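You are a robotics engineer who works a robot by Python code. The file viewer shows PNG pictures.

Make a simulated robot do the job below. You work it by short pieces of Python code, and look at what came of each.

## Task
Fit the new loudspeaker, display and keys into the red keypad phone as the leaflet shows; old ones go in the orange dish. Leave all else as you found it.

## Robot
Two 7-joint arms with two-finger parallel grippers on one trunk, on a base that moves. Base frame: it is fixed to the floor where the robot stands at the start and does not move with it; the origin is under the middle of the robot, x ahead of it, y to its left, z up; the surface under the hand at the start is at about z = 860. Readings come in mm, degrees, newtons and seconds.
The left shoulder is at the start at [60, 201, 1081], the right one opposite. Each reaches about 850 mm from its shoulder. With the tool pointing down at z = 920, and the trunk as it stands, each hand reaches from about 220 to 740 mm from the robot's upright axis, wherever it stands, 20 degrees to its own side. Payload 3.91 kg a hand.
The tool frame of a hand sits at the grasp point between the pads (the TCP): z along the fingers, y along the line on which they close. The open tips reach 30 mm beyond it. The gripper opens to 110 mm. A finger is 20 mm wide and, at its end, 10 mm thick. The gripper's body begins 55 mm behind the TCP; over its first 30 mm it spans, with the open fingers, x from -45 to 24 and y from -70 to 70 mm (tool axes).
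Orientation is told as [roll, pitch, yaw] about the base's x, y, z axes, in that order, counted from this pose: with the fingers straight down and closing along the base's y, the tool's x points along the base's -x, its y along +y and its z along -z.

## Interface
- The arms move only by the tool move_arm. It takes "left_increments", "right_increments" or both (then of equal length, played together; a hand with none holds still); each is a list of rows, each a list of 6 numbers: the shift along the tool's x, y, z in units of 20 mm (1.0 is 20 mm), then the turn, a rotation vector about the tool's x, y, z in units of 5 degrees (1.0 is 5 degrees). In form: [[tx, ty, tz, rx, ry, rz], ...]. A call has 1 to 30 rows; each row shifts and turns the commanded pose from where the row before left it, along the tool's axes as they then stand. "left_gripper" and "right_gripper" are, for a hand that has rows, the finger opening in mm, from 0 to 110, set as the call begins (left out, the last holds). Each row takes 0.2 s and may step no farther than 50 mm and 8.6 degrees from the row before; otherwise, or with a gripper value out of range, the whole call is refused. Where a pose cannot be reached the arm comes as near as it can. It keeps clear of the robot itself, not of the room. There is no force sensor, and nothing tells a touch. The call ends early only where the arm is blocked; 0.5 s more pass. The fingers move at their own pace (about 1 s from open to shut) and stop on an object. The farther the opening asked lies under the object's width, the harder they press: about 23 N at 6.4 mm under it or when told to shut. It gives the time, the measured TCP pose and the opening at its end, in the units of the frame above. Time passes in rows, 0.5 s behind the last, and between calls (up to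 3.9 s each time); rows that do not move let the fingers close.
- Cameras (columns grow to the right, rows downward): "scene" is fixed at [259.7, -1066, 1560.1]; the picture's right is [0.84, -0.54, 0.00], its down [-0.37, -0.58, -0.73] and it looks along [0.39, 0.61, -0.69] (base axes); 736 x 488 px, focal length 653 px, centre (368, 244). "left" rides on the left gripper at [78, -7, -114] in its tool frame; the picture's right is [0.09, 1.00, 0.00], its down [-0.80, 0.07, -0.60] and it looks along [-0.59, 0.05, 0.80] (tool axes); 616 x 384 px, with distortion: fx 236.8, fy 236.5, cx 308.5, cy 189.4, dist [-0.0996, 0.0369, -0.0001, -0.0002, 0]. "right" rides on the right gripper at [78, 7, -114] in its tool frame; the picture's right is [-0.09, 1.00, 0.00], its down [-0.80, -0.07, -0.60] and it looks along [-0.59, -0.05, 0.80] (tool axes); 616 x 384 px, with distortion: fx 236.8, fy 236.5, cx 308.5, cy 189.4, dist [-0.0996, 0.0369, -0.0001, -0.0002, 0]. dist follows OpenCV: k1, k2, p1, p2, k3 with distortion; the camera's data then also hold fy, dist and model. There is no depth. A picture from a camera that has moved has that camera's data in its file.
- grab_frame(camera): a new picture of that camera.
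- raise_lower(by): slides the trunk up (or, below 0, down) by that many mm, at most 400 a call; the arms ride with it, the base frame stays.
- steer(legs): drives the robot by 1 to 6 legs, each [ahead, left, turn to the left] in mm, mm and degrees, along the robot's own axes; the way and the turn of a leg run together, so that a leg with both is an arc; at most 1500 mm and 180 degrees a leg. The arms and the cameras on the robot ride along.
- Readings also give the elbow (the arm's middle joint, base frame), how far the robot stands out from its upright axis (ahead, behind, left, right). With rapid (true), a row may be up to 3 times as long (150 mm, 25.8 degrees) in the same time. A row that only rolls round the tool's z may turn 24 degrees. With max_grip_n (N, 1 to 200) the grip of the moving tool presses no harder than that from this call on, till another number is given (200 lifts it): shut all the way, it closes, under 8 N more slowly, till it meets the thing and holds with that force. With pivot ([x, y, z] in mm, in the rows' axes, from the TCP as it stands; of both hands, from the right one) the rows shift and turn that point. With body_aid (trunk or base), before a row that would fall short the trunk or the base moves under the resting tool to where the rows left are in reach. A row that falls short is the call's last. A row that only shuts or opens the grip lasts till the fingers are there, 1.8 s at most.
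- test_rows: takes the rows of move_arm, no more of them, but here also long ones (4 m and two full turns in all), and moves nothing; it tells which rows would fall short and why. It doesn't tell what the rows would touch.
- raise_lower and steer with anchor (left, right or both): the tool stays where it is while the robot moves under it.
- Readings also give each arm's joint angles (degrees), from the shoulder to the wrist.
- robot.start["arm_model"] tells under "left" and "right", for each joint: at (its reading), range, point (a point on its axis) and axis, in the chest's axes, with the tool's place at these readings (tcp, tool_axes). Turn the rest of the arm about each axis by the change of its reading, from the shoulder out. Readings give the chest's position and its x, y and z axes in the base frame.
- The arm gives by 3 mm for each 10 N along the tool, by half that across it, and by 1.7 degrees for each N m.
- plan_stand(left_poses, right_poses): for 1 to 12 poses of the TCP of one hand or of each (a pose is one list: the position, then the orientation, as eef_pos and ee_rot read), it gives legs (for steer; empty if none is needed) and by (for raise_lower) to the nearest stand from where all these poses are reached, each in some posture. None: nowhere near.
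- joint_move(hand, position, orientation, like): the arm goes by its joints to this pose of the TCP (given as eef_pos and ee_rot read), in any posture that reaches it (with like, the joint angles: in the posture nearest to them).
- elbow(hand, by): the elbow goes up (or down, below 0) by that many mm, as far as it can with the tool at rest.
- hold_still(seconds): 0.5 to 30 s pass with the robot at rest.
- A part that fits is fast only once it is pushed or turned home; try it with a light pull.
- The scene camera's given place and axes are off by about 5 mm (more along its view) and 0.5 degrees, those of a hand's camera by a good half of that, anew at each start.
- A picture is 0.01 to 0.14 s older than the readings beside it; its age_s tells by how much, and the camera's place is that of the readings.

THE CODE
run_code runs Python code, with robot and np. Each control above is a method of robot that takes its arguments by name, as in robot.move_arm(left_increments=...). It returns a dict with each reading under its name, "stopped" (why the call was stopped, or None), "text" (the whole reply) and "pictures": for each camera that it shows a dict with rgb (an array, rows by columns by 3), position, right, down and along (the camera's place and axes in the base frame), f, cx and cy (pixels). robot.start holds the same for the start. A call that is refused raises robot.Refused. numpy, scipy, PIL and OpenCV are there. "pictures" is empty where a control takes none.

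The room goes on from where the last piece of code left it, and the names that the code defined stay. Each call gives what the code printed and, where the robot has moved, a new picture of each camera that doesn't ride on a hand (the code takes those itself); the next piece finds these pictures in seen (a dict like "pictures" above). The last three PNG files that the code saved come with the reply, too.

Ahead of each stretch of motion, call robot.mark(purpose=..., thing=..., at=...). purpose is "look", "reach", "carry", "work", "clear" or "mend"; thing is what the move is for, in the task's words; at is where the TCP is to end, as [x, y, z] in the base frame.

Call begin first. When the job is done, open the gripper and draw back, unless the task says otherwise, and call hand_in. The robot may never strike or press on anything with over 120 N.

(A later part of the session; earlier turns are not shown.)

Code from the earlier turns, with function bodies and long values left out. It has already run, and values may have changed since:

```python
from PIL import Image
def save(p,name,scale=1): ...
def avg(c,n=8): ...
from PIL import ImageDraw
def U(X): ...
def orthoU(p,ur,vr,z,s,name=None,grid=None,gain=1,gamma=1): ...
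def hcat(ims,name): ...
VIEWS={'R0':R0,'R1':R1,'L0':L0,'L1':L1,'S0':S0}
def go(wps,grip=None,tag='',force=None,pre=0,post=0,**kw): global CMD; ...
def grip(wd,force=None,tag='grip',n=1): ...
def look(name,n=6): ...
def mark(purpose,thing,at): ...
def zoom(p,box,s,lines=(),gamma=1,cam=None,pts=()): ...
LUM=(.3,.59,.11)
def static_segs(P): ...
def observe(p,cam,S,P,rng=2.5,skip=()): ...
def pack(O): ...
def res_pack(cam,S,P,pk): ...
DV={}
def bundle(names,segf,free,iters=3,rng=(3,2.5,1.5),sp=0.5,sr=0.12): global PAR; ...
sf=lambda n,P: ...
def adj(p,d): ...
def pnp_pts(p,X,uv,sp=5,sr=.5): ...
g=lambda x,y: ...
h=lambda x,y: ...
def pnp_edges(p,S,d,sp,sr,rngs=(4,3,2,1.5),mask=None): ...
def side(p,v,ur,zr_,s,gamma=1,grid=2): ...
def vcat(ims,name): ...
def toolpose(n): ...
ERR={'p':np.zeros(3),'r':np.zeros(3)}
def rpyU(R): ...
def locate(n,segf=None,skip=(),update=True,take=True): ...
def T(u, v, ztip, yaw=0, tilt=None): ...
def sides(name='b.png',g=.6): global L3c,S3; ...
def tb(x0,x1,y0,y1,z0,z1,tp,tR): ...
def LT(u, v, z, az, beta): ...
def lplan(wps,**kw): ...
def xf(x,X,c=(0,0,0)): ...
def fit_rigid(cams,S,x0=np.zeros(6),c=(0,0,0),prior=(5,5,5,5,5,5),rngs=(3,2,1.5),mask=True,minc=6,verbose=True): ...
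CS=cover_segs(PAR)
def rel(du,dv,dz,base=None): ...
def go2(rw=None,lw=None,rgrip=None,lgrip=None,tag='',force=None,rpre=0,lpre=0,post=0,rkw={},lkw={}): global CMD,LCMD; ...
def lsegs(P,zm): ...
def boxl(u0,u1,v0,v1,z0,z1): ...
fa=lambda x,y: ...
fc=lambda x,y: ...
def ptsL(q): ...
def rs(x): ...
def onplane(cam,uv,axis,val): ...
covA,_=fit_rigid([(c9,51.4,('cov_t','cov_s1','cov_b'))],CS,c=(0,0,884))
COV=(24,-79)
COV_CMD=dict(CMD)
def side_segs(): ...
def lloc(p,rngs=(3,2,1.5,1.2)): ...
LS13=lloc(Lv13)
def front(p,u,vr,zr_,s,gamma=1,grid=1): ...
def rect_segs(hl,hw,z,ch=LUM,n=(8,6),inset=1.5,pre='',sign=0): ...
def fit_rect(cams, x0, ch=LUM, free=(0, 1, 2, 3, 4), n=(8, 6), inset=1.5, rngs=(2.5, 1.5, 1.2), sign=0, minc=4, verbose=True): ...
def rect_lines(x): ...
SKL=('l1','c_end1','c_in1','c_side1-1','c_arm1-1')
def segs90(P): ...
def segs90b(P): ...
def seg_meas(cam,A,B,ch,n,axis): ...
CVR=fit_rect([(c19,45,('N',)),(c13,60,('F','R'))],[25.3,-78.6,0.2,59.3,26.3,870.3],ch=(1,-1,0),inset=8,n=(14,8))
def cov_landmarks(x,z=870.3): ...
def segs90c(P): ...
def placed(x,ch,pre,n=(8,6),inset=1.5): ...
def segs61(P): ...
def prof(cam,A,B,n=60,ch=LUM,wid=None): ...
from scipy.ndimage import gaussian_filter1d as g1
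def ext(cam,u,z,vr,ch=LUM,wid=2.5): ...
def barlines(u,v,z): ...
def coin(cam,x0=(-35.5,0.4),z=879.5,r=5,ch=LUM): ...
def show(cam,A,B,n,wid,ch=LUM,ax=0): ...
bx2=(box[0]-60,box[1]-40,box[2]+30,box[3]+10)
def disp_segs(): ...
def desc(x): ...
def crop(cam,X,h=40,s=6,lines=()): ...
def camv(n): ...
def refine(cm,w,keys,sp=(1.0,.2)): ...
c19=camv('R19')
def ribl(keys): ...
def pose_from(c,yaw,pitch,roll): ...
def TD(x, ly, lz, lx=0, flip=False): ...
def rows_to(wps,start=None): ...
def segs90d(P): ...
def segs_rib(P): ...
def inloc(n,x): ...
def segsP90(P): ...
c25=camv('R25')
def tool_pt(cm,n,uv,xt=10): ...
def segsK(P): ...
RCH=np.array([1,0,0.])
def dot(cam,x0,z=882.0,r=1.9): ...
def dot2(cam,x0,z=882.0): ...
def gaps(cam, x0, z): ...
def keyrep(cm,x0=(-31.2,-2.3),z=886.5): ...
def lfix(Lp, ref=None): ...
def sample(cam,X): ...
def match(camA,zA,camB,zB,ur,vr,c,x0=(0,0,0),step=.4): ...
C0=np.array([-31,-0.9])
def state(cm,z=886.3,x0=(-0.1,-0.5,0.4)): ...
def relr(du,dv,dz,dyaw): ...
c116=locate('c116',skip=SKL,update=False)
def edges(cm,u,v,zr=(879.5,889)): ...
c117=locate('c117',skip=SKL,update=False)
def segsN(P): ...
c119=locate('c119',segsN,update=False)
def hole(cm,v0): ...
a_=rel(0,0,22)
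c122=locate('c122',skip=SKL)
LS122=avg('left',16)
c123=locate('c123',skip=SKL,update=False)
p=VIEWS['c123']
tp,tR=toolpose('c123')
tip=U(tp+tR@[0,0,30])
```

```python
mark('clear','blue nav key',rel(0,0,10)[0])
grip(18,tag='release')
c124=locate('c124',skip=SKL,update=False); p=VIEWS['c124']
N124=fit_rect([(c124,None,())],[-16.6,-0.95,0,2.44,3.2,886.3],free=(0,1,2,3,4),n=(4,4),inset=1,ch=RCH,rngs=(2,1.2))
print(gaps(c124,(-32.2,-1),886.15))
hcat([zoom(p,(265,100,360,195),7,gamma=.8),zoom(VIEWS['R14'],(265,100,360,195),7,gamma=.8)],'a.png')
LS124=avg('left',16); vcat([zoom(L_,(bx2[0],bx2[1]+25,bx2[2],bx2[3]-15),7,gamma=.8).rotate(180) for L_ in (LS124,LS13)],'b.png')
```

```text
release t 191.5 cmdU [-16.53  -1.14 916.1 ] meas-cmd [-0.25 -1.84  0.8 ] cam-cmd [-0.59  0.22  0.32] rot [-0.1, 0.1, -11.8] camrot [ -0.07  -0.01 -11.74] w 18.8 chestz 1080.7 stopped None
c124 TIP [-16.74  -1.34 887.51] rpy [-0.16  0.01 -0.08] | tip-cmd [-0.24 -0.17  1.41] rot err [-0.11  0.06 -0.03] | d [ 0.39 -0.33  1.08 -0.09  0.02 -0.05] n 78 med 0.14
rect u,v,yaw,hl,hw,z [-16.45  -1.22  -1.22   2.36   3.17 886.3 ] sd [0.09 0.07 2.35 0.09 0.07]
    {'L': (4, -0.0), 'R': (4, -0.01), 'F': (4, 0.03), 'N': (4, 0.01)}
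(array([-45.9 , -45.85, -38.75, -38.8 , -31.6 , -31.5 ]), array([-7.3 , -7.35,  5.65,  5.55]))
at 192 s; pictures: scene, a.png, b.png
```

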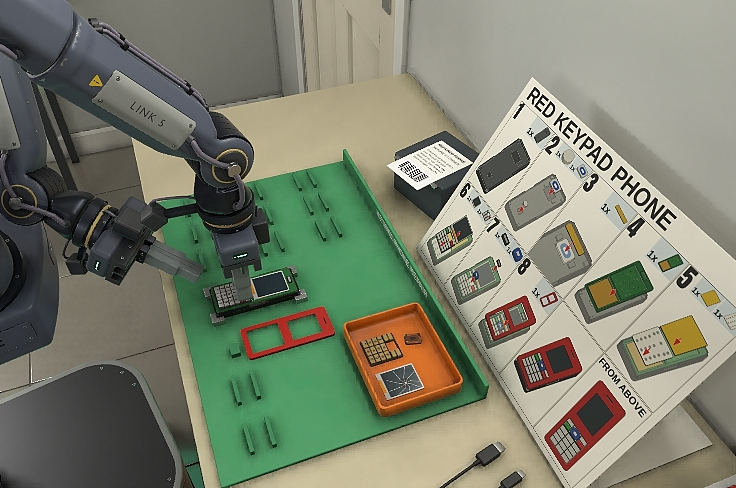

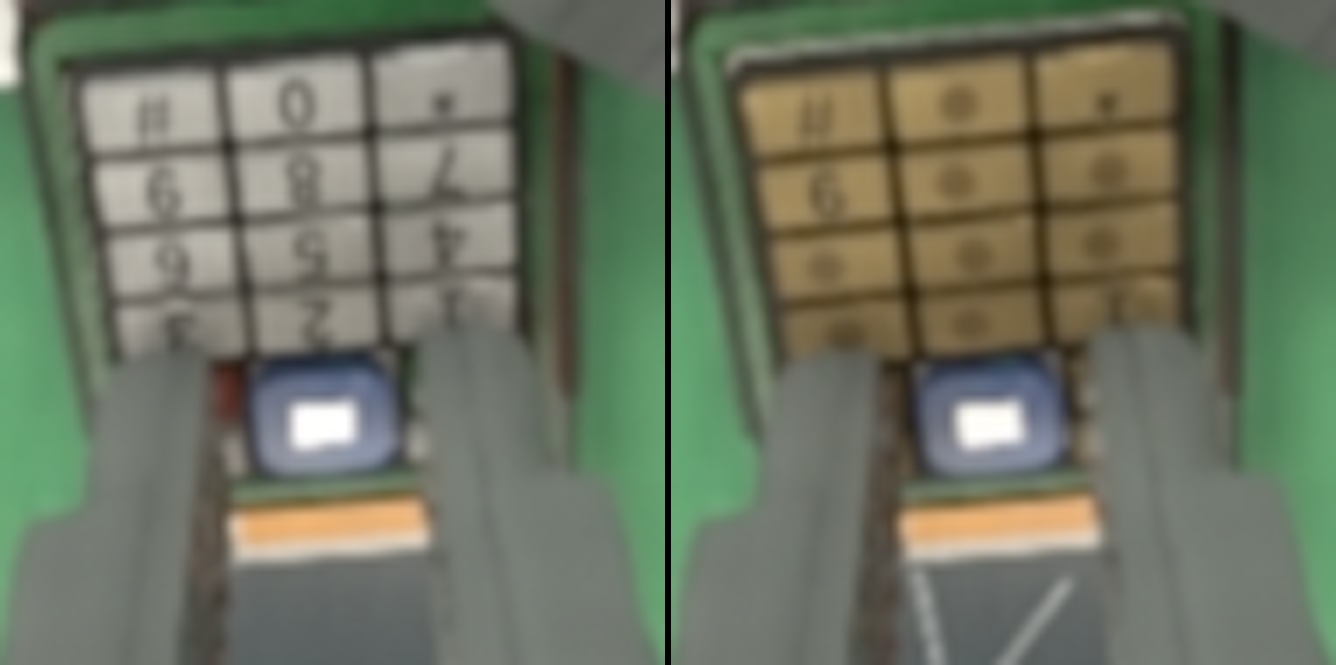

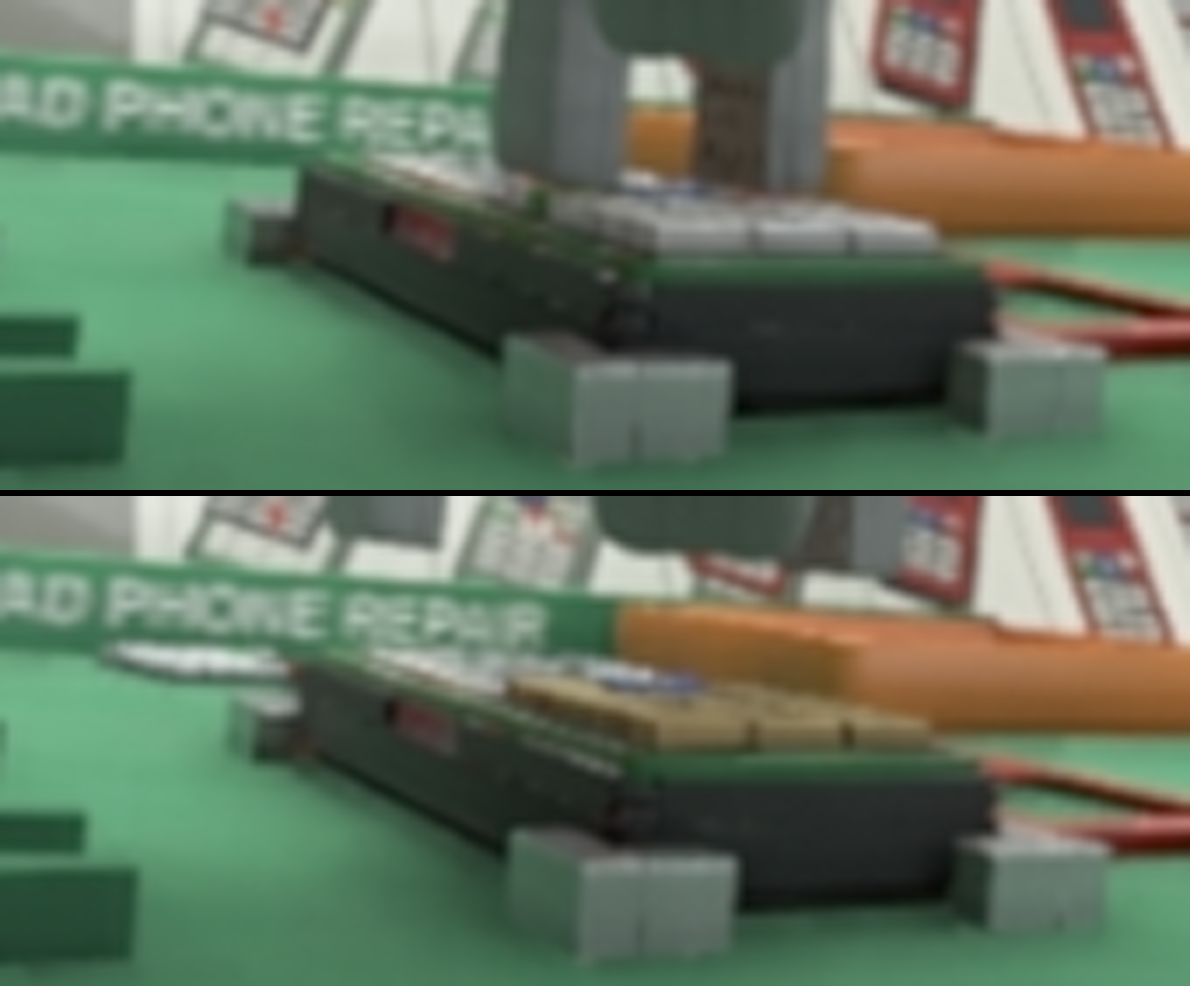

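```python
print('CVR',CVR,'covA',covA,'COV',COV, U(COV_CMD['p'])); print({k:(np.round(v[0],1).tolist(),np.round(v[1],1).tolist(),v[2:]) for k,v in CS.items()})
go([rel(0,0,10)],tag='up',acc=400)
c125=locate('c125',skip=SKL,update=False); LS125=avg('left',20)
ERR['p']=np.array([-0.5,0.3,1.0]); ERR['r']=np.array([0.0,0.1,0.0])
mark('reach','red cover',T(23.8,-78,866.4,0.1)[0])
go([T(23.8,-78,897,0.1),T(23.8,-78,880,0.1)],grip=60,tag='over cover',blend=12,vend=200)
p=look('c126'); save(p,'a.png',2)
LS126=avg('left',20); S126=avg('scene')
```

```text
CVR [ 23.75763653 -77.98973637   0.09397397  59.3482098   26.21112007 870.3       ] covA [ 0.15836903 -0.47127938  0.02429881 -0.05702213  0.22676545 -0.17258045] COV (24, -79) [ 25.42148317 -80.35239405 894.6998515 ]
{'cov_s-1': ([-45.0, -26.5, 884.2], [-14.0, -26.5, 884.2], ((1, -1, 0), 6)), 'cov_w-1': ([6.5, -16.9, 884.2], [40.7, -16.9, 884.2], ((1, -1, 0), 6)), 'cov_s1': ([-45.0, 26.5, 884.2], [-14.0, 26.5, 884.2], ((1, -1, 0), 6)), 'cov_w1': ([43.7, -14.0, 884.2], [43.7, 14.0, 884.2], ((1, -1, 0), 6)), 'cov_t': ([60.1, -18.0, 884.2], [60.1, 18.0, 884.2], ((1, -1, 0), 6)), 'cov_b': ([-59.3, -15.0, 884.2], [-59.3, 15.0, 884.2], ((1, -1, 0), 6)), 'cov_w0': ([3.5, -14.0, 884.2], [3.5, 14.0, 884.2], ((1, -1, 0), 6)), 'cov_q1': ([28.0, 26.5, 884.2], [42.0, 26.5, 884.2], ((1, -1, 0), 4)), 'cov_q-1': ([28.0, -26.5, 884.2], [42.0, -26.5, 884.2], ((1, -1, 0), 4))}
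up t 192.3 cmdU [-16.53  -1.14 926.1 ] meas-cmd [-1.03  0.45  0.8 ] cam-cmd [-1.65 -0.32  0.98] rot [0.0, 0.2, -11.7] camrot [ -0.14  -0.05 -11.72] w 18.8 chestz 1080.7 stopped None
c125 TIP [-17.36  -1.08 897.36] rpy [-0.17  0.02 -0.05] | tip-cmd [-0.86  0.09  1.26] rot err [-0.12  0.07 -0.  ] | d [ 0.83  0.47  0.28 -0.03  0.07 -0.05] n 77 med 0.14
over cover t 193.9 cmdU [ 24.25 -78.3  909.  ] meas-cmd [ 0.25 -1.6   0.5 ] cam-cmd [-0.25 -0.53 -0.23] rot [0.1, 0.1, -11.7] camrot [  0.02  -0.2  -11.62] w 60.3 chestz 1080.7 stopped None
at 194 s; pictures: scene, a.png
```

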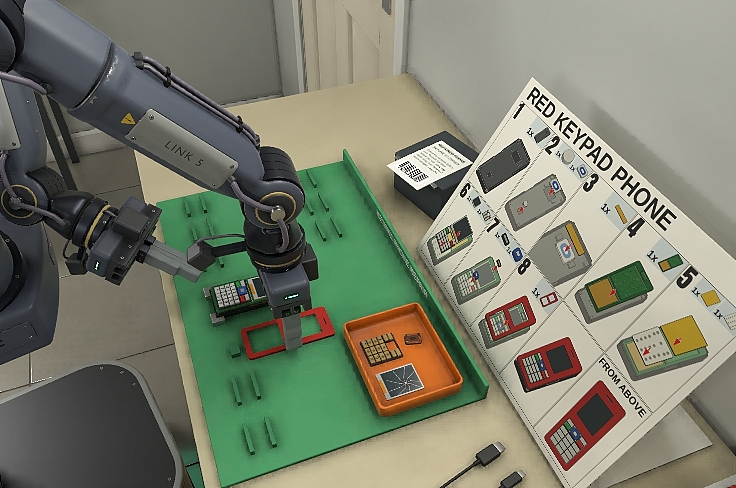

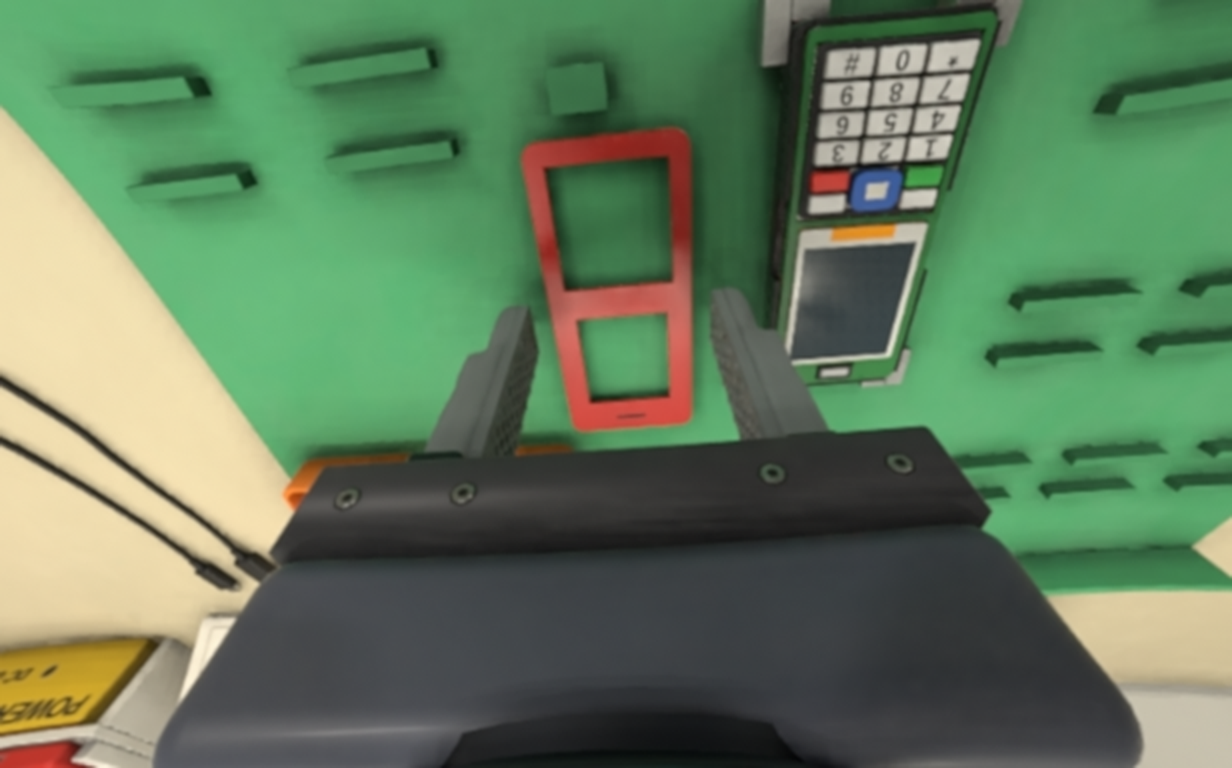

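```python
def segsC(P):
    S={k:v for k,v in static_segs(P).items() if k[:2] in('l2','l1','ra','rb','bn','be') and k[-1]!='2'}
    S.update({k:v for k,v in static_segs(P).items() if k in('c_side-1-1','c_arm-1-1','c_side11','c_side1-1')}); return S
c126=locate('c126',segsC,take=False,update=False)
RG=np.array([1,-1,0.])
C126=fit_rect([(c126,p['w'],())],CVR,free=(0,1,2,3,4),ch=RG,n=(16,8),inset=7,rngs=(2,1.2))
WK=fit_rect([(c126,p['w'],())],[-6,-78,0.1,22,19.5,870.3],free=(0,1,2,3,4),ch=RG,n=(8,8),inset=3,rngs=(4,2,1.2))
WD=fit_rect([(c126,p['w'],())],[47,-78,0.1,20,17,870.3],free=(0,1,2,3,4),ch=RG,n=(8,8),inset=3,rngs=(4,2,1.2))
c13=camv('R13')
hcat([orthoU(c126,(-42,90),(-112,-44),870.3,7,grid=10),orthoU(c125,(-66,66),(-34,34),882,7,gamma=.7),orthoU(c13,(-66,66),(-34,34),882,7,gamma=.7)],'a.png')
tp,tR=toolpose('R13'); print(U(tp+tR@[0,0,30]))
```

```text
c126 TIP [ 23.98 -78.37 880.23] rpy [ 0.   -0.09 -0.01] | tip-cmd [-0.32 -0.07  1.23] rot err [ 0.    0.01 -0.1 ] | d [-0.07  0.46  1.47 -0.02  0.11 -0.1 ] n 54 med 0.16
rect u,v,yaw,hl,hw,z [ 24.02 -78.7    0.04  59.08  26.03 870.3 ] sd [5.66 0.04 0.06 5.66 0.04]
    {'L': (16, 0.02), 'R': (16, 0.01), 'N': (8, -0.0)}
rect u,v,yaw,hl,hw,z [ -6.35 -78.66   0.05  20.94  19.18 870.3 ] sd [0.05 0.05 0.18 0.05 0.05]
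    {'L': (8, -0.02), 'R': (8, -0.03), 'F': (8, 0.0), 'N': (8, -0.02)}
rect u,v,yaw,hl,hw,z [ 46.78 -78.64   0.1   19.61  16.61 870.3 ] sd [0.06 0.05 0.23 0.06 0.05]
    {'L': (8, -0.01), 'R': (8, -0.01), 'F': (8, -0.02), 'N': (8, 0.01)}
[ -5.70466217  -0.37422978 902.48200552]
at 194 s; pictures: a.png
```

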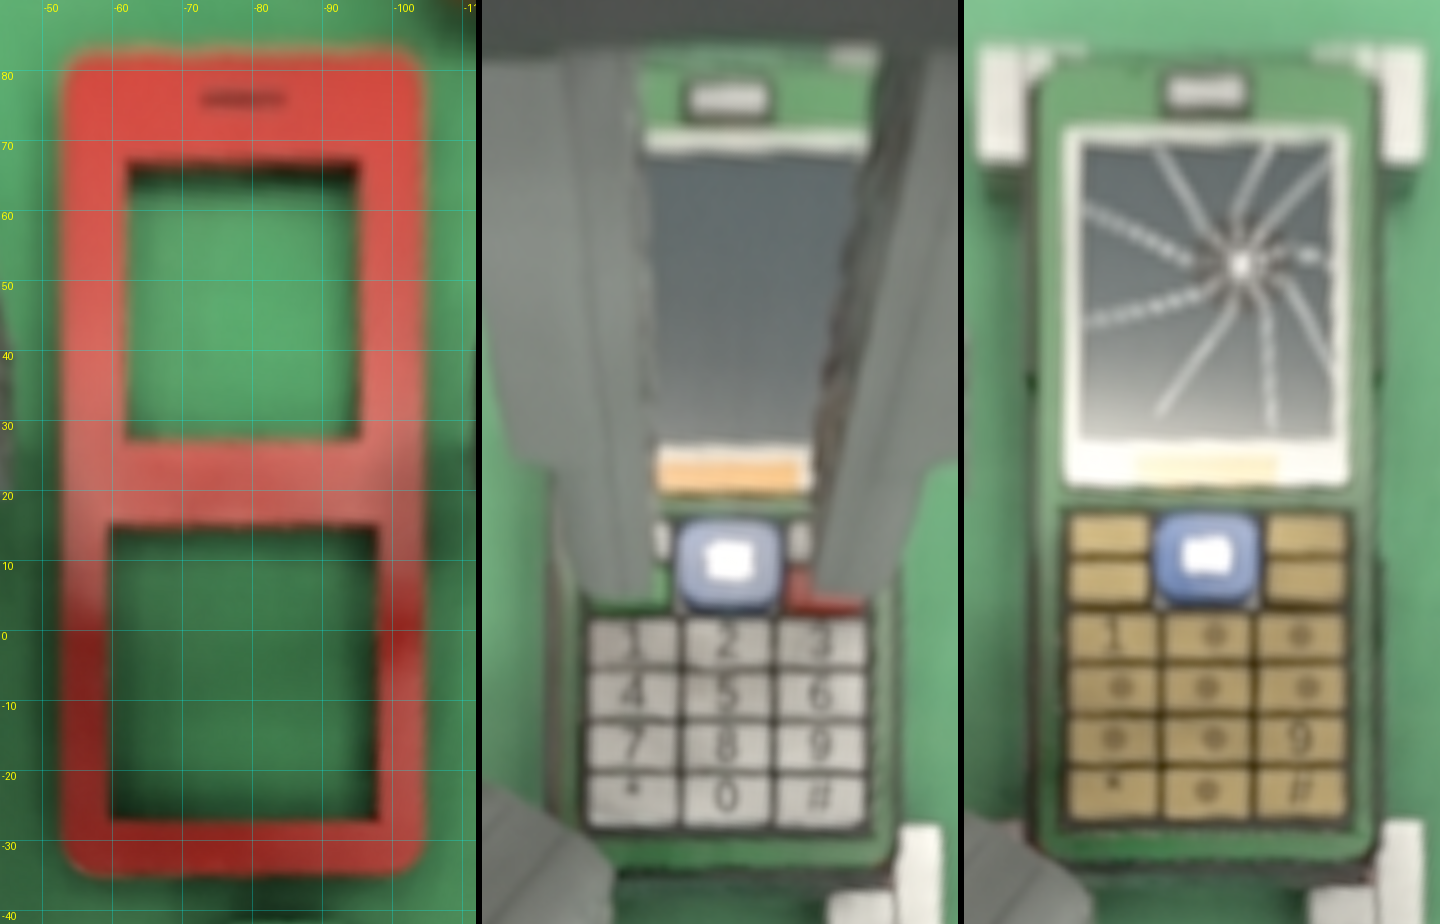

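```python
c14=camv('R14')
def pr(cam,A,B,n,wid,ax,ch=LUM):
    P_,y=prof(cam,A,B,n,wid=wid,ch=ch); return P_[:,ax],y
def plot(curves,name,Wd=700,Hh=230):
    im=Image.new('RGB',(Wd,Hh),'white'); d=ImageDraw.Draw(im); x0,x1=curves[0][0].min(),curves[0][0].max()
    for x in np.arange(np.ceil(x0),x1,1): X=(x-x0)/(x1-x0)*Wd; d.line([(X,0),(X,Hh)],fill=(220,220,220)); d.text((X+2,Hh-12),'%d'%x,fill=0)
    for (x,y),c in zip(curves,('blue','red','green','orange')): d.line(list(zip((x-x0)/(x1-x0)*Wd,Hh-np.clip(y,0,220))),fill=c,width=2)
    d.text((4,2),name,fill=0); return im
Z=881
rows=[]
rows.append([plot([pr(c,(-38,17,Z),(-38,30,Z),131,(4,0,0),1) for c in (c14,c124)],'left near (blue old, red new)'),plot([pr(c,(-38,-31,Z),(-38,-18,Z),131,(4,0,0),1) for c in (c14,c124)],'right near')])
rows.append([plot([pr(c,(32,17,Z),(32,30,Z),131,(6,0,0),1) for c in (c19,c119)],'left far'),plot([pr(c,(32,-31,Z),(32,-18,Z),131,(6,0,0),1) for c in (c19,c119)],'right far')])
rows.append([plot([pr(c,(-63,-4,Z),(-49,-4,Z),141,(0,8,0),0) for c in (c14,c124)],'near end'),plot([pr(c,(50,-11,Z),(63,-11,Z),141,(0,3,0),0) for c in (c19,c119)],'far end')])
o=Image.new('RGB',(1406,702))
for i,r_ in enumerate(rows):
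    for j,im in enumerate(r_): o.paste(im,(j*706,i*236))
o.save('a.png')
hcat([orthoU(c124,(-64,-20),(-32,32),Z,11,gamma=.6),orthoU(c14,(-64,-20),(-32,32),Z,11,gamma=.6)],'b.png')
hcat([orthoU(c119,(5,68),(-34,34),Z,10,gamma=.6),orthoU(c19,(5,68),(-34,34),Z,10,gamma=.6)],'c.png')
```

```text
at 194 s; pictures: a.png, b.png, c.png
```

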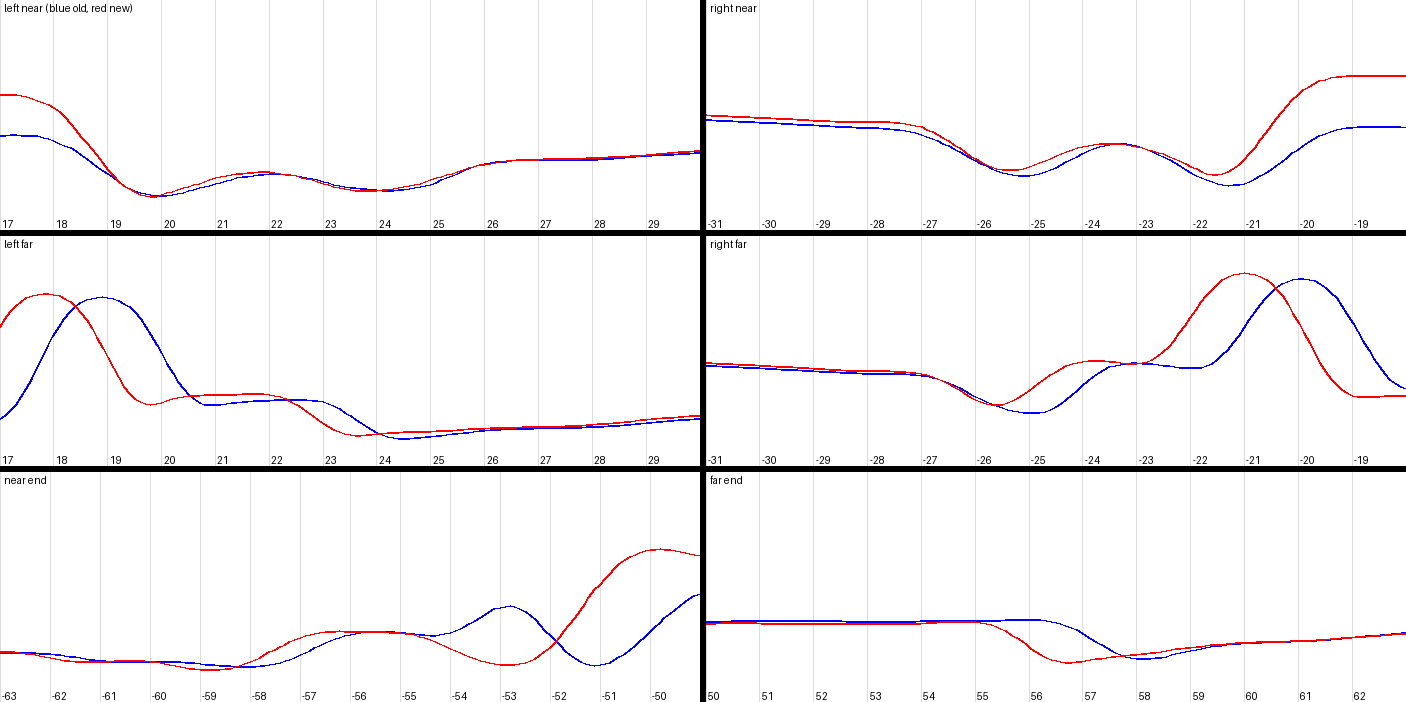

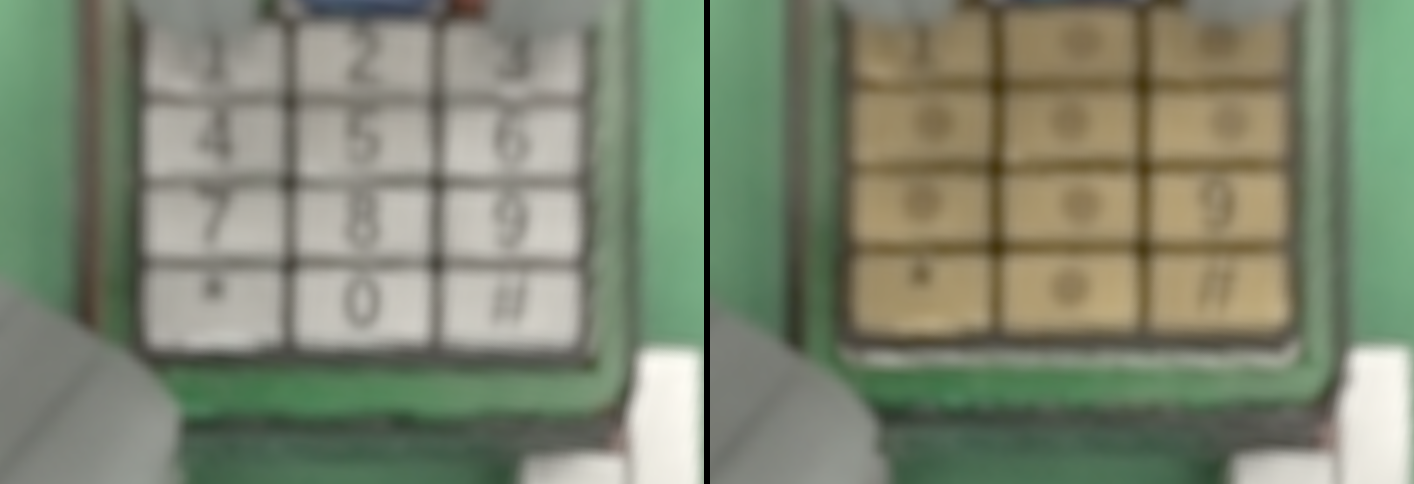

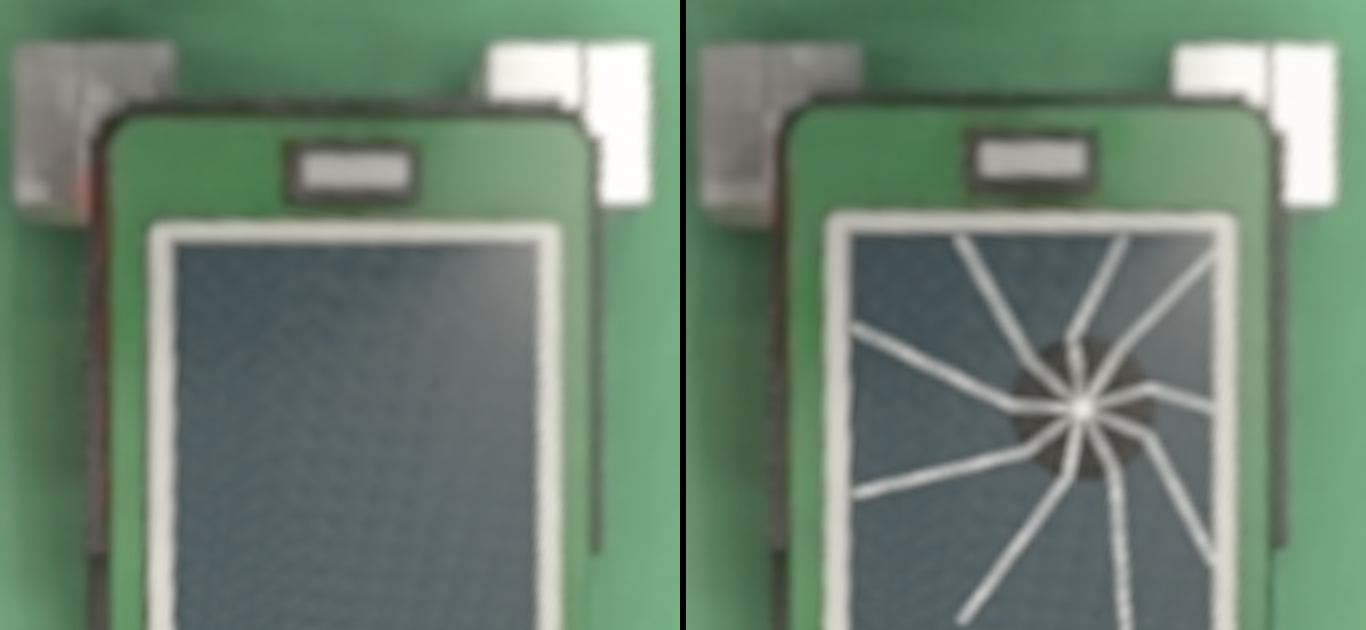

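```python
for nme in list(VIEWS)[:14]:
    try:
        tp,tR=toolpose(nme); print(nme,U(tp+tR@[0,0,30]).round(1),VIEWS[nme]['w'])
    except Exception as e: print(nme,e)
hcat([orthoU(camv(n_),(-66,5),(-32,32),886.1,10,grid=None,gamma=.8) for n_ in ('R3','R4')],'a.png')
for n_ in ('R3','R4'):
    cm=camv(n_); print(n_,[a.mean().round(2) for a in gaps(cm,(-31,-.3),886.15)])
    fit_rect([(cm,VIEWS[n_]['w'],())],[-30.4,-0.3,0,21,19.2,886.1],free=(0,1,2,3,4),ch=RG,n=(8,8),inset=3,rngs=(2,1.2))
    fit_rect([(cm,VIEWS[n_]['w'],())],[0.3,-0.3,0,59.1,26.1,886.1],free=(0,1,2,3,4),ch=RG,n=(16,8),inset=7,rngs=(2,1.2))
    fit_rect([(cm,VIEWS[n_]['w'],())],[23,-0.3,0,19.6,16.6,886.1],free=(0,1,2,3,4),ch=RG,n=(8,8),inset=3,rngs=(2,1.2))
```

```text
R0 [-125.1   99.1  997.7] 109.8
R1 [-27.9 -20.4 996.8] 109.8
L0 'L0'
L1 'L1'
S0 'S0'
R2 [  2.1   4.6 911.4] 66.0
R3 [ -0.5  -0.5 880.8] 66.0
R4 [  0.   -0.2 880.3] 51.6
R5 [  0.5   0.4 888.2] 51.6
R6 [  0.    0.3 882.3] 51.7
R7 [ -0.2  -0.4 881.3] 51.6
R8 [  0.6  -0.4 880.9] 57.6
R9 [  0.5  -0.5 880.9] 51.4
R10 [  0.3  -0.1 886.1] 51.4
R3 [np.float64(-37.57), np.float64(-0.02)]
rect u,v,yaw,hl,hw,z [-30.84  -0.02  -0.1   21.15  19.36 886.1 ] sd [0.05 0.04 0.15 0.05 0.04]
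    {'L': (8, 0.02), 'R': (8, 0.0), 'F': (8, -0.02), 'N': (8, -0.0)}
rect u,v,yaw,hl,hw,z [ -0.12   0.01   0.02  59.52  26.02 886.1 ] sd [5.67 0.04 0.07 5.67 0.04]
    {'L': (14, -0.01), 'R': (14, -0.01), 'N': (8, -0.03)}
rect u,v,yaw,hl,hw,z [ 22.28  -0.02  -0.05  19.76  16.62 886.1 ] sd [0.06 0.05 0.21 0.06 0.05]
    {'L': (8, -0.01), 'R': (8, 0.01), 'F': (8, -0.01), 'N': (8, 0.01)}
R4 [np.float64(-37.55), np.float64(-0.25)]
rect u,v,yaw,hl,hw,z [-30.75  -0.26  -0.01  21.2   19.36 886.1 ] sd [0.06 0.04 0.16 0.06 0.04]
    {'L': (8, 0.02), 'R': (8, -0.0), 'F': (8, 0.02), 'N': (8, -0.02)}
rect u,v,yaw,hl,hw,z [ -0.11  -0.24  -0.04  59.51  26.01 886.1 ] sd [5.67 0.06 0.09 5.67 0.05]
    {'L': (8, -0.0), 'R': (9, -0.02), 'N': (8, -0.01)}
rect u,v,yaw,hl,hw,z [ 22.42  -0.27  -0.09  19.8   16.64 886.1 ] sd [0.06 0.05 0.22 0.06 0.05]
    {'L': (8, -0.01), 'R': (8, -0.01), 'F': (8, -0.0), 'N': (8, 0.0)}
at 194 s; pictures: a.png
```

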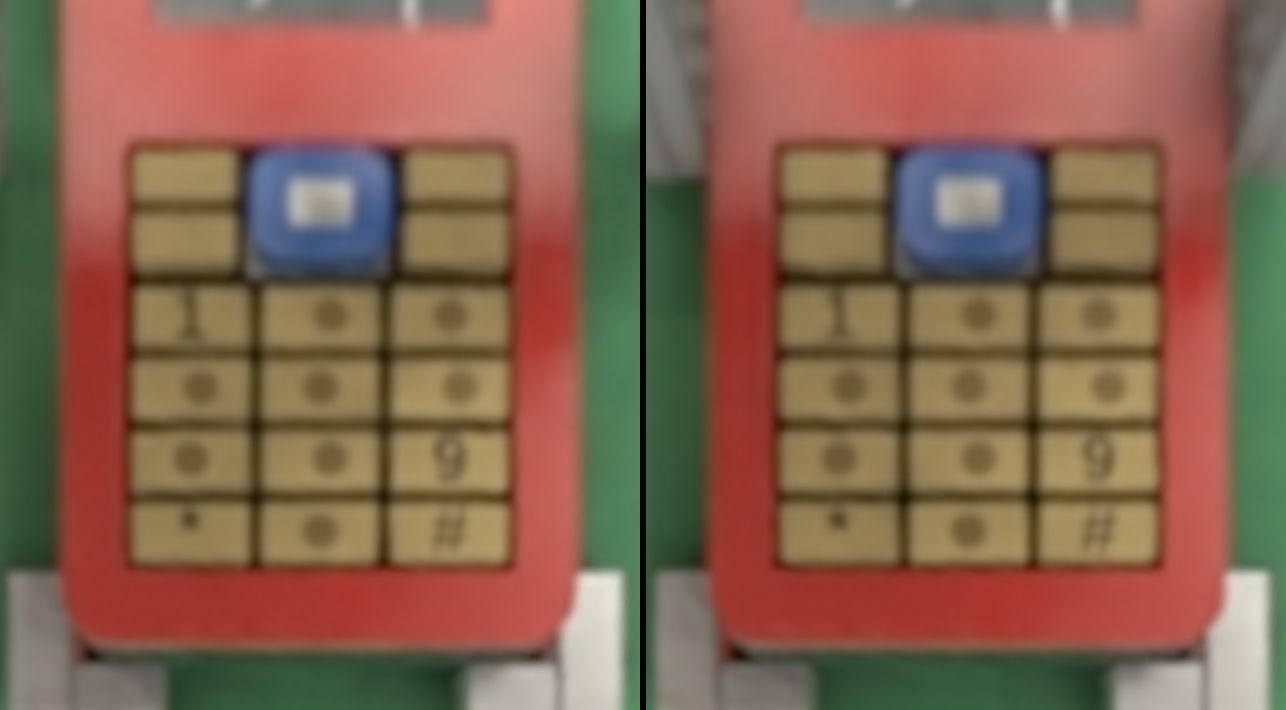

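```python
ERR['p']=np.array([-0.3,0.05,1.3]); ERR['r']=np.array([0.0,0.05,-0.08])
go([T(24.3,-78.68,866.9,0.05)],tag='down',vend=90,acc=300)
c127=locate('c127',segsC,update=False); p=VIEWS['c127']
def covfit(cm,w,x0,z,skipo=('F',)):
    # key window, display window and outer edges together
    S={}
    for k,s_ in rect_segs(21.17,19.33,0,RG,(8,8),3,pre='k').items(): S[k]=(np.array(s_[0])+[-30.8,0,0],np.array(s_[1])+[-30.8,0,0])+s_[2:]
    for k,s_ in rect_segs(19.72,16.62,0,RG,(8,8),3,pre='d').items(): S[k]=(np.array(s_[0])+[22.35,0,0],np.array(s_[1])+[22.35,0,0])+s_[2:]
    for k,s_ in rect_segs(59.3,26.03,0,RG,(18,8),7,pre='o').items():
        if k[1] in 'LR': S[k]=s_
    x,L_=fit_rigid([(cm,w,())],S,np.r_[x0[0],x0[1],z,0,0,x0[2]],rngs=(2,1.2,1.0),prior=(9,9,.01,.01,.01,9),verbose=False)
    print('cover u,v,yaw',x[[0,1,5]].round(2),'z',round(z,2)); return x,L_
xc,Lc=covfit(c127,p['w'],(24.4,-78.7,0),870.7)
xr,_=covfit(camv('R3'),66,(0,0,0),886.1)
zoom(p,(230,40,400,230),5,lines=Lc,cam=c127).save('a.png')
```

```text
down t 194.9 cmdU [ 24.57 -78.73 895.6 ] meas-cmd [ 0.46  0.16 -0.1 ] cam-cmd [-0.73 -1.44 -0.25] rot [0.1, 0.1, -11.7] camrot [  0.05  -0.19 -11.65] w 60.3 chestz 1080.7 stopped None
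c127 TIP [ 24.35 -78.8  866.3 ] rpy [-0.01 -0.14 -0.1 ] | tip-cmd [-0.25 -0.07  0.7 ] rot err [-0.01 -0.09 -0.23] | d [ 0.42  1.37  0.95 -0.06  0.04 -0.16] n 43 med 0.1
cover u,v,yaw [ 24.03 -78.72  -0.01] z 870.7
cover u,v,yaw [-0.05  0.01  0.02] z 886.1
at 195 s; pictures: scene, a.png
```

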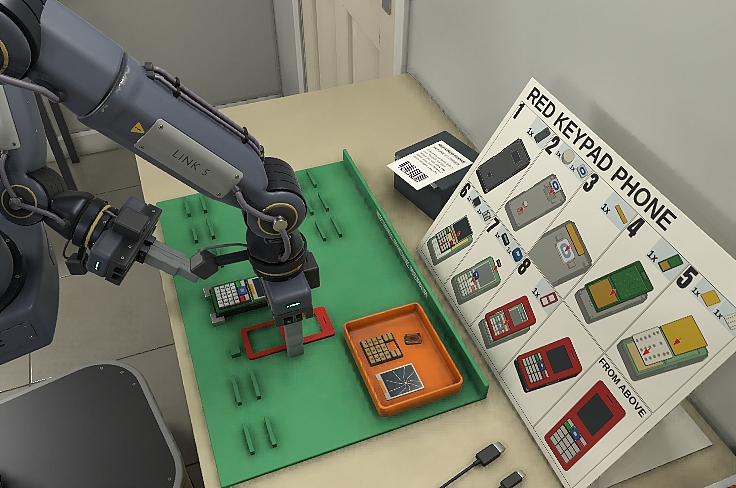

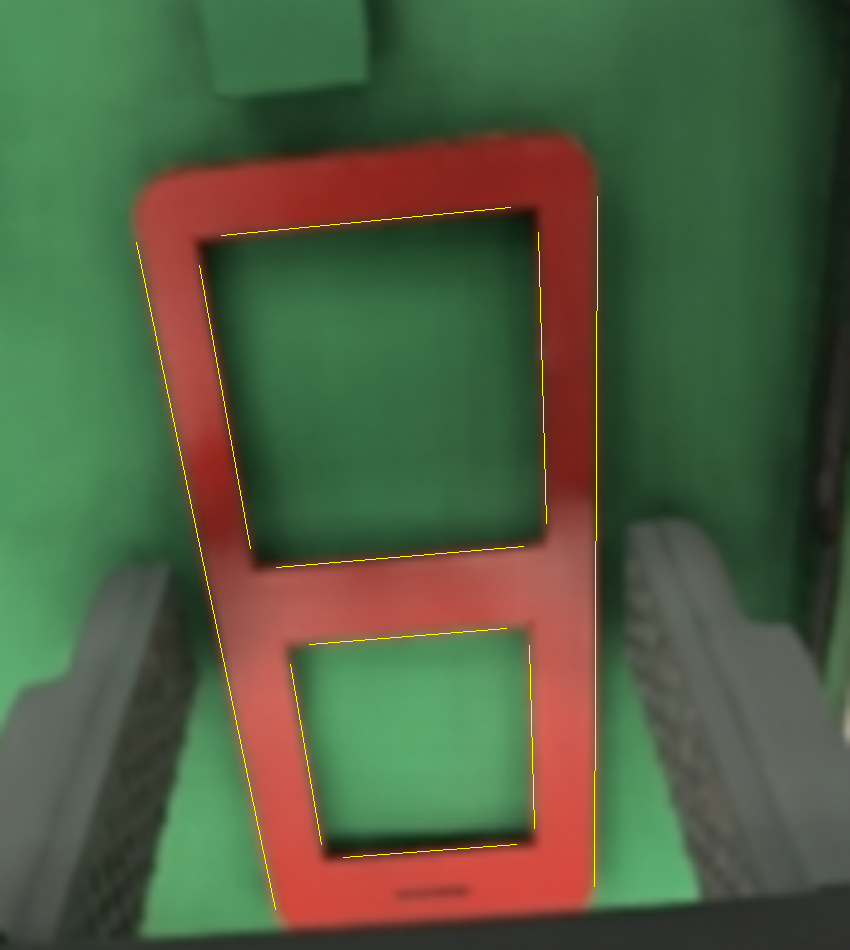

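```python
grip(35,force=20,tag='close')
c128=locate('c128',segsC,update=False); p=VIEWS['c128']
assert 50.3<p['w']<52.3
xc,Lc=covfit(c128,p['w'],(24.1,-78.7,0),870.7)
tp,tR=toolpose('c128'); tip=U(tp+tR@[0,0,30]); COFF=np.r_[xc[:2]-tip[:2],870.7-tip[2]]; print('cover - TIP',COFF.round(2))
mark('carry','red cover',T(0,-0.5,881.5,0)[0])
a_=rel(0,0,32)
ERR['p']=np.array([-0.3,0.7,1.0]); ERR['r']=np.array([0.0,0.05,0.0])
go([a_,T(1.5-COFF[0],-0.6,899,0),T(1.5-COFF[0],-0.6,889.5,0)],tag='over phone',blend=10,v=150,acc=350,vend=100)
c129=locate('c129',skip=SKL); p=VIEWS['c129']
tp,tR=toolpose('c129'); tip=U(tp+tR@[0,0,30])
xc,Lc=covfit(c129,p['w'],(tip[0]+COFF[0],tip[1]+COFF[1],0),tip[2]+COFF[2])
zoom(p,(230,40,400,230),5,lines=Lc,cam=c129).save('a.png')
LS129=avg('left',16); vcat([zoom(L_,(bx2[0],bx2[1]+15,bx2[2],bx2[3]-10),7,gamma=.8).rotate(180) for L_ in (LS129,)],'b.png')
```

```text
close t 196.2 cmdU [ 24.57 -78.73 895.6 ] meas-cmd [0.38 0.56 0.  ] cam-cmd [0.73 0.41 1.11] rot [0.2, 0.2, -11.7] camrot [  0.16  -0.02 -11.71] w 51.7 chestz 1080.7 stopped None
c128 TIP [ 24.82 -78.24 866.13] rpy [0.11 0.14 0.09] | tip-cmd [0.22 0.49 0.53] rot err [ 0.11  0.19 -0.04] | d [-0.41  0.02 -0.58 -0.05  0.16  0.08] n 43 med 0.09
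cover u,v,yaw [ 24.41 -78.22   0.21] z 870.7
cover - TIP [-0.41  0.02  4.57]
over phone t 198.3 cmdU [  2.18  -1.3  918.5 ] meas-cmd [-0.71 -0.04  0.4 ] cam-cmd [-0.56  0.08  0.95] rot [0.2, 0.3, -11.7] camrot [  0.15   0.09 -11.73] w 51.7 chestz 1080.7 stopped None
c129 TIP [  0.88  -0.79 889.76] rpy [ 0.09  0.16 -0.09] | tip-cmd [-1.34  0.51  1.26] rot err [ 0.09  0.21 -0.09] | d [-0.66  0.39  0.3  -0.06  0.07 -0.07] n 86 med 0.12
cover u,v,yaw [ 0.44 -0.82 -0.  ] z 894.33
at 198 s; pictures: scene, a.png, b.png
```

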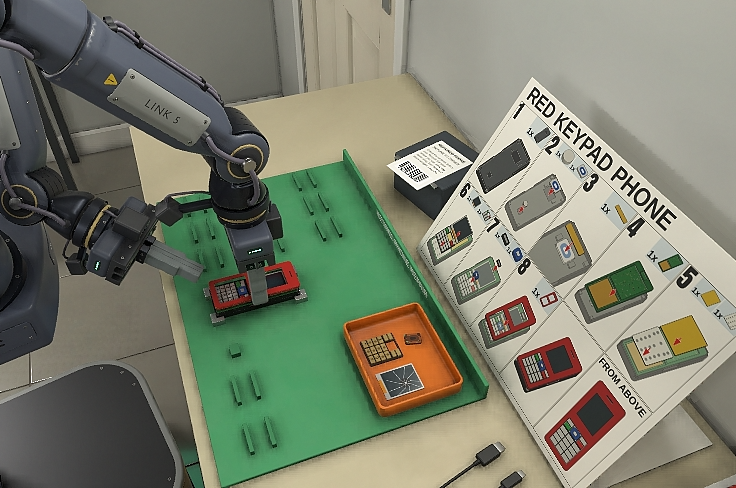

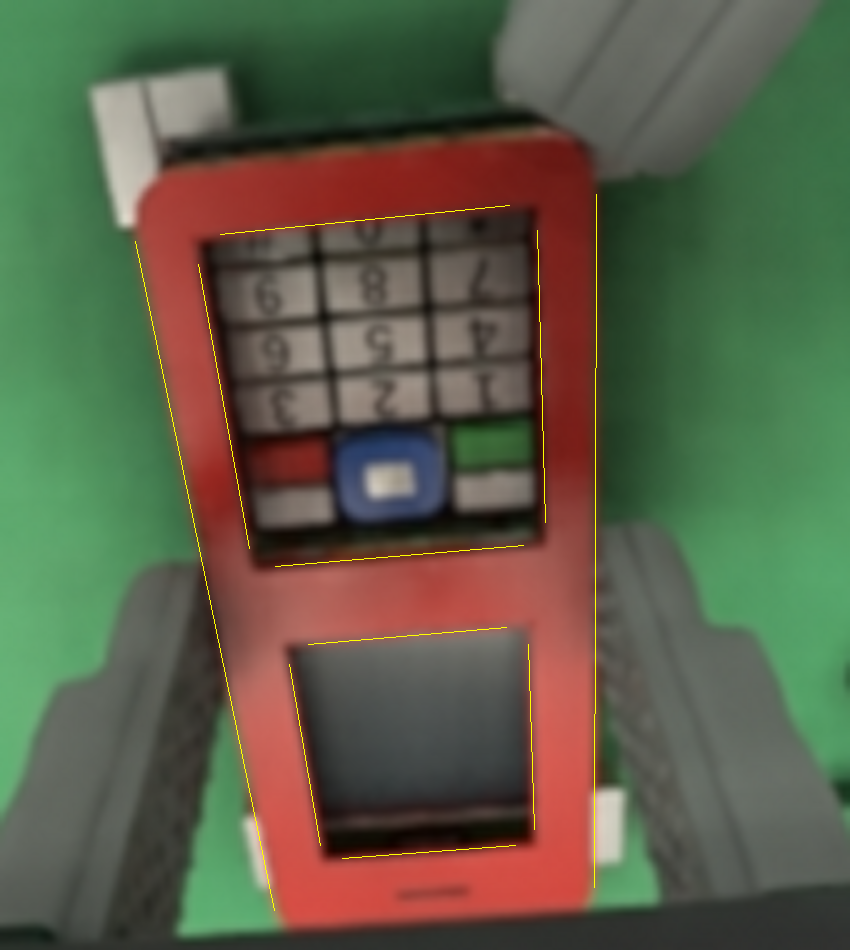

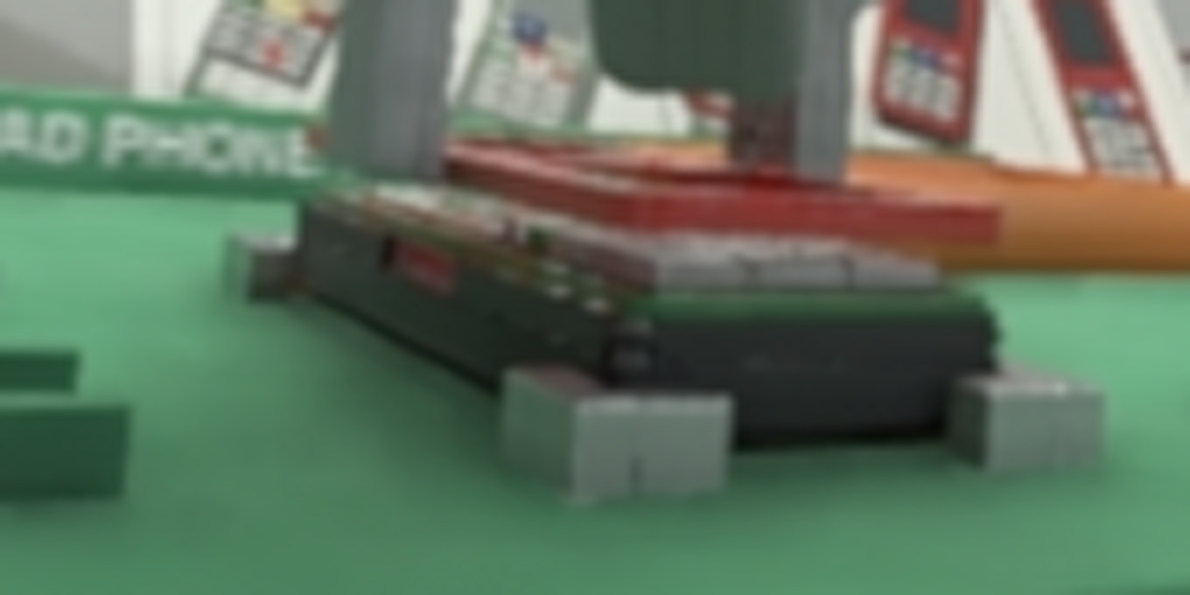

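```python
def keys_now(cm,u0=-32.2):
    k=match(c125,886.15,cm,886.15,(-42,-10),(-17,15),C0,(u0+32.2,0,0)); return k
print(keys_now(c129), keys_now(c124))
mark('work','new keys',T(5.0,-0.6,885,0)[0])
ERR['p']=np.array([-0.8,0.5,1.4])
go([T(3.0+0.41,-0.6,886.3,0),T(3.0+0.41,-0.6,885.0,0),T(4.6+0.41,-0.6,885.0,0)],tag='nudge',v=12,acc=60,blend=.7,vend=15)
c130=locate('c130',skip=SKL,update=False); p=VIEWS['c130']
def covnow(n,cm):
    tp,tR=toolpose(n); tip=U(tp+tR@[0,0,30]); return covfit(cm,VIEWS[n]['w'],(tip[0]+COFF[0],tip[1]+COFF[1],0),tip[2]+COFF[2])
covnow('c130',c130); print('keys moved',keys_now(c130,-31.9))
zoom(p,(235,45,385,170),7,cam=c130,gamma=.7).save('a.png')
LS130=avg('left',16); vcat([zoom(L_,(bx2[0],bx2[1]+15,bx2[2],bx2[3]-10),7,gamma=.8).rotate(180) for L_ in (LS130,)],'b.png')
```

```text
[-0.03  0.06  0.25] [-0.1   0.05  0.07]
nudge t 199.7 cmdU [  5.7   -1.05 913.6 ] meas-cmd [-1.32 -0.51  0.6 ] cam-cmd [-0.31  0.77  0.4 ] rot [0.1, -0.1, -11.7] camrot [  0.    -0.37 -11.62] w 51.7 chestz 1080.7 stopped None
c130 TIP [  4.75  -0.84 884.54] rpy [-0.04 -0.29 -0.06] | tip-cmd [-1.06  0.26  0.94] rot err [ 0.05 -0.08 -0.16] | d [-0.79 -0.54  0.55 -0.05  0.08 -0.15] n 87 med 0.12
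cover u,v,yaw [ 4.37 -0.86  0.  ] z 889.11
keys moved [0.03 0.03 0.05]
at 200 s; pictures: scene, a.png, b.png
```

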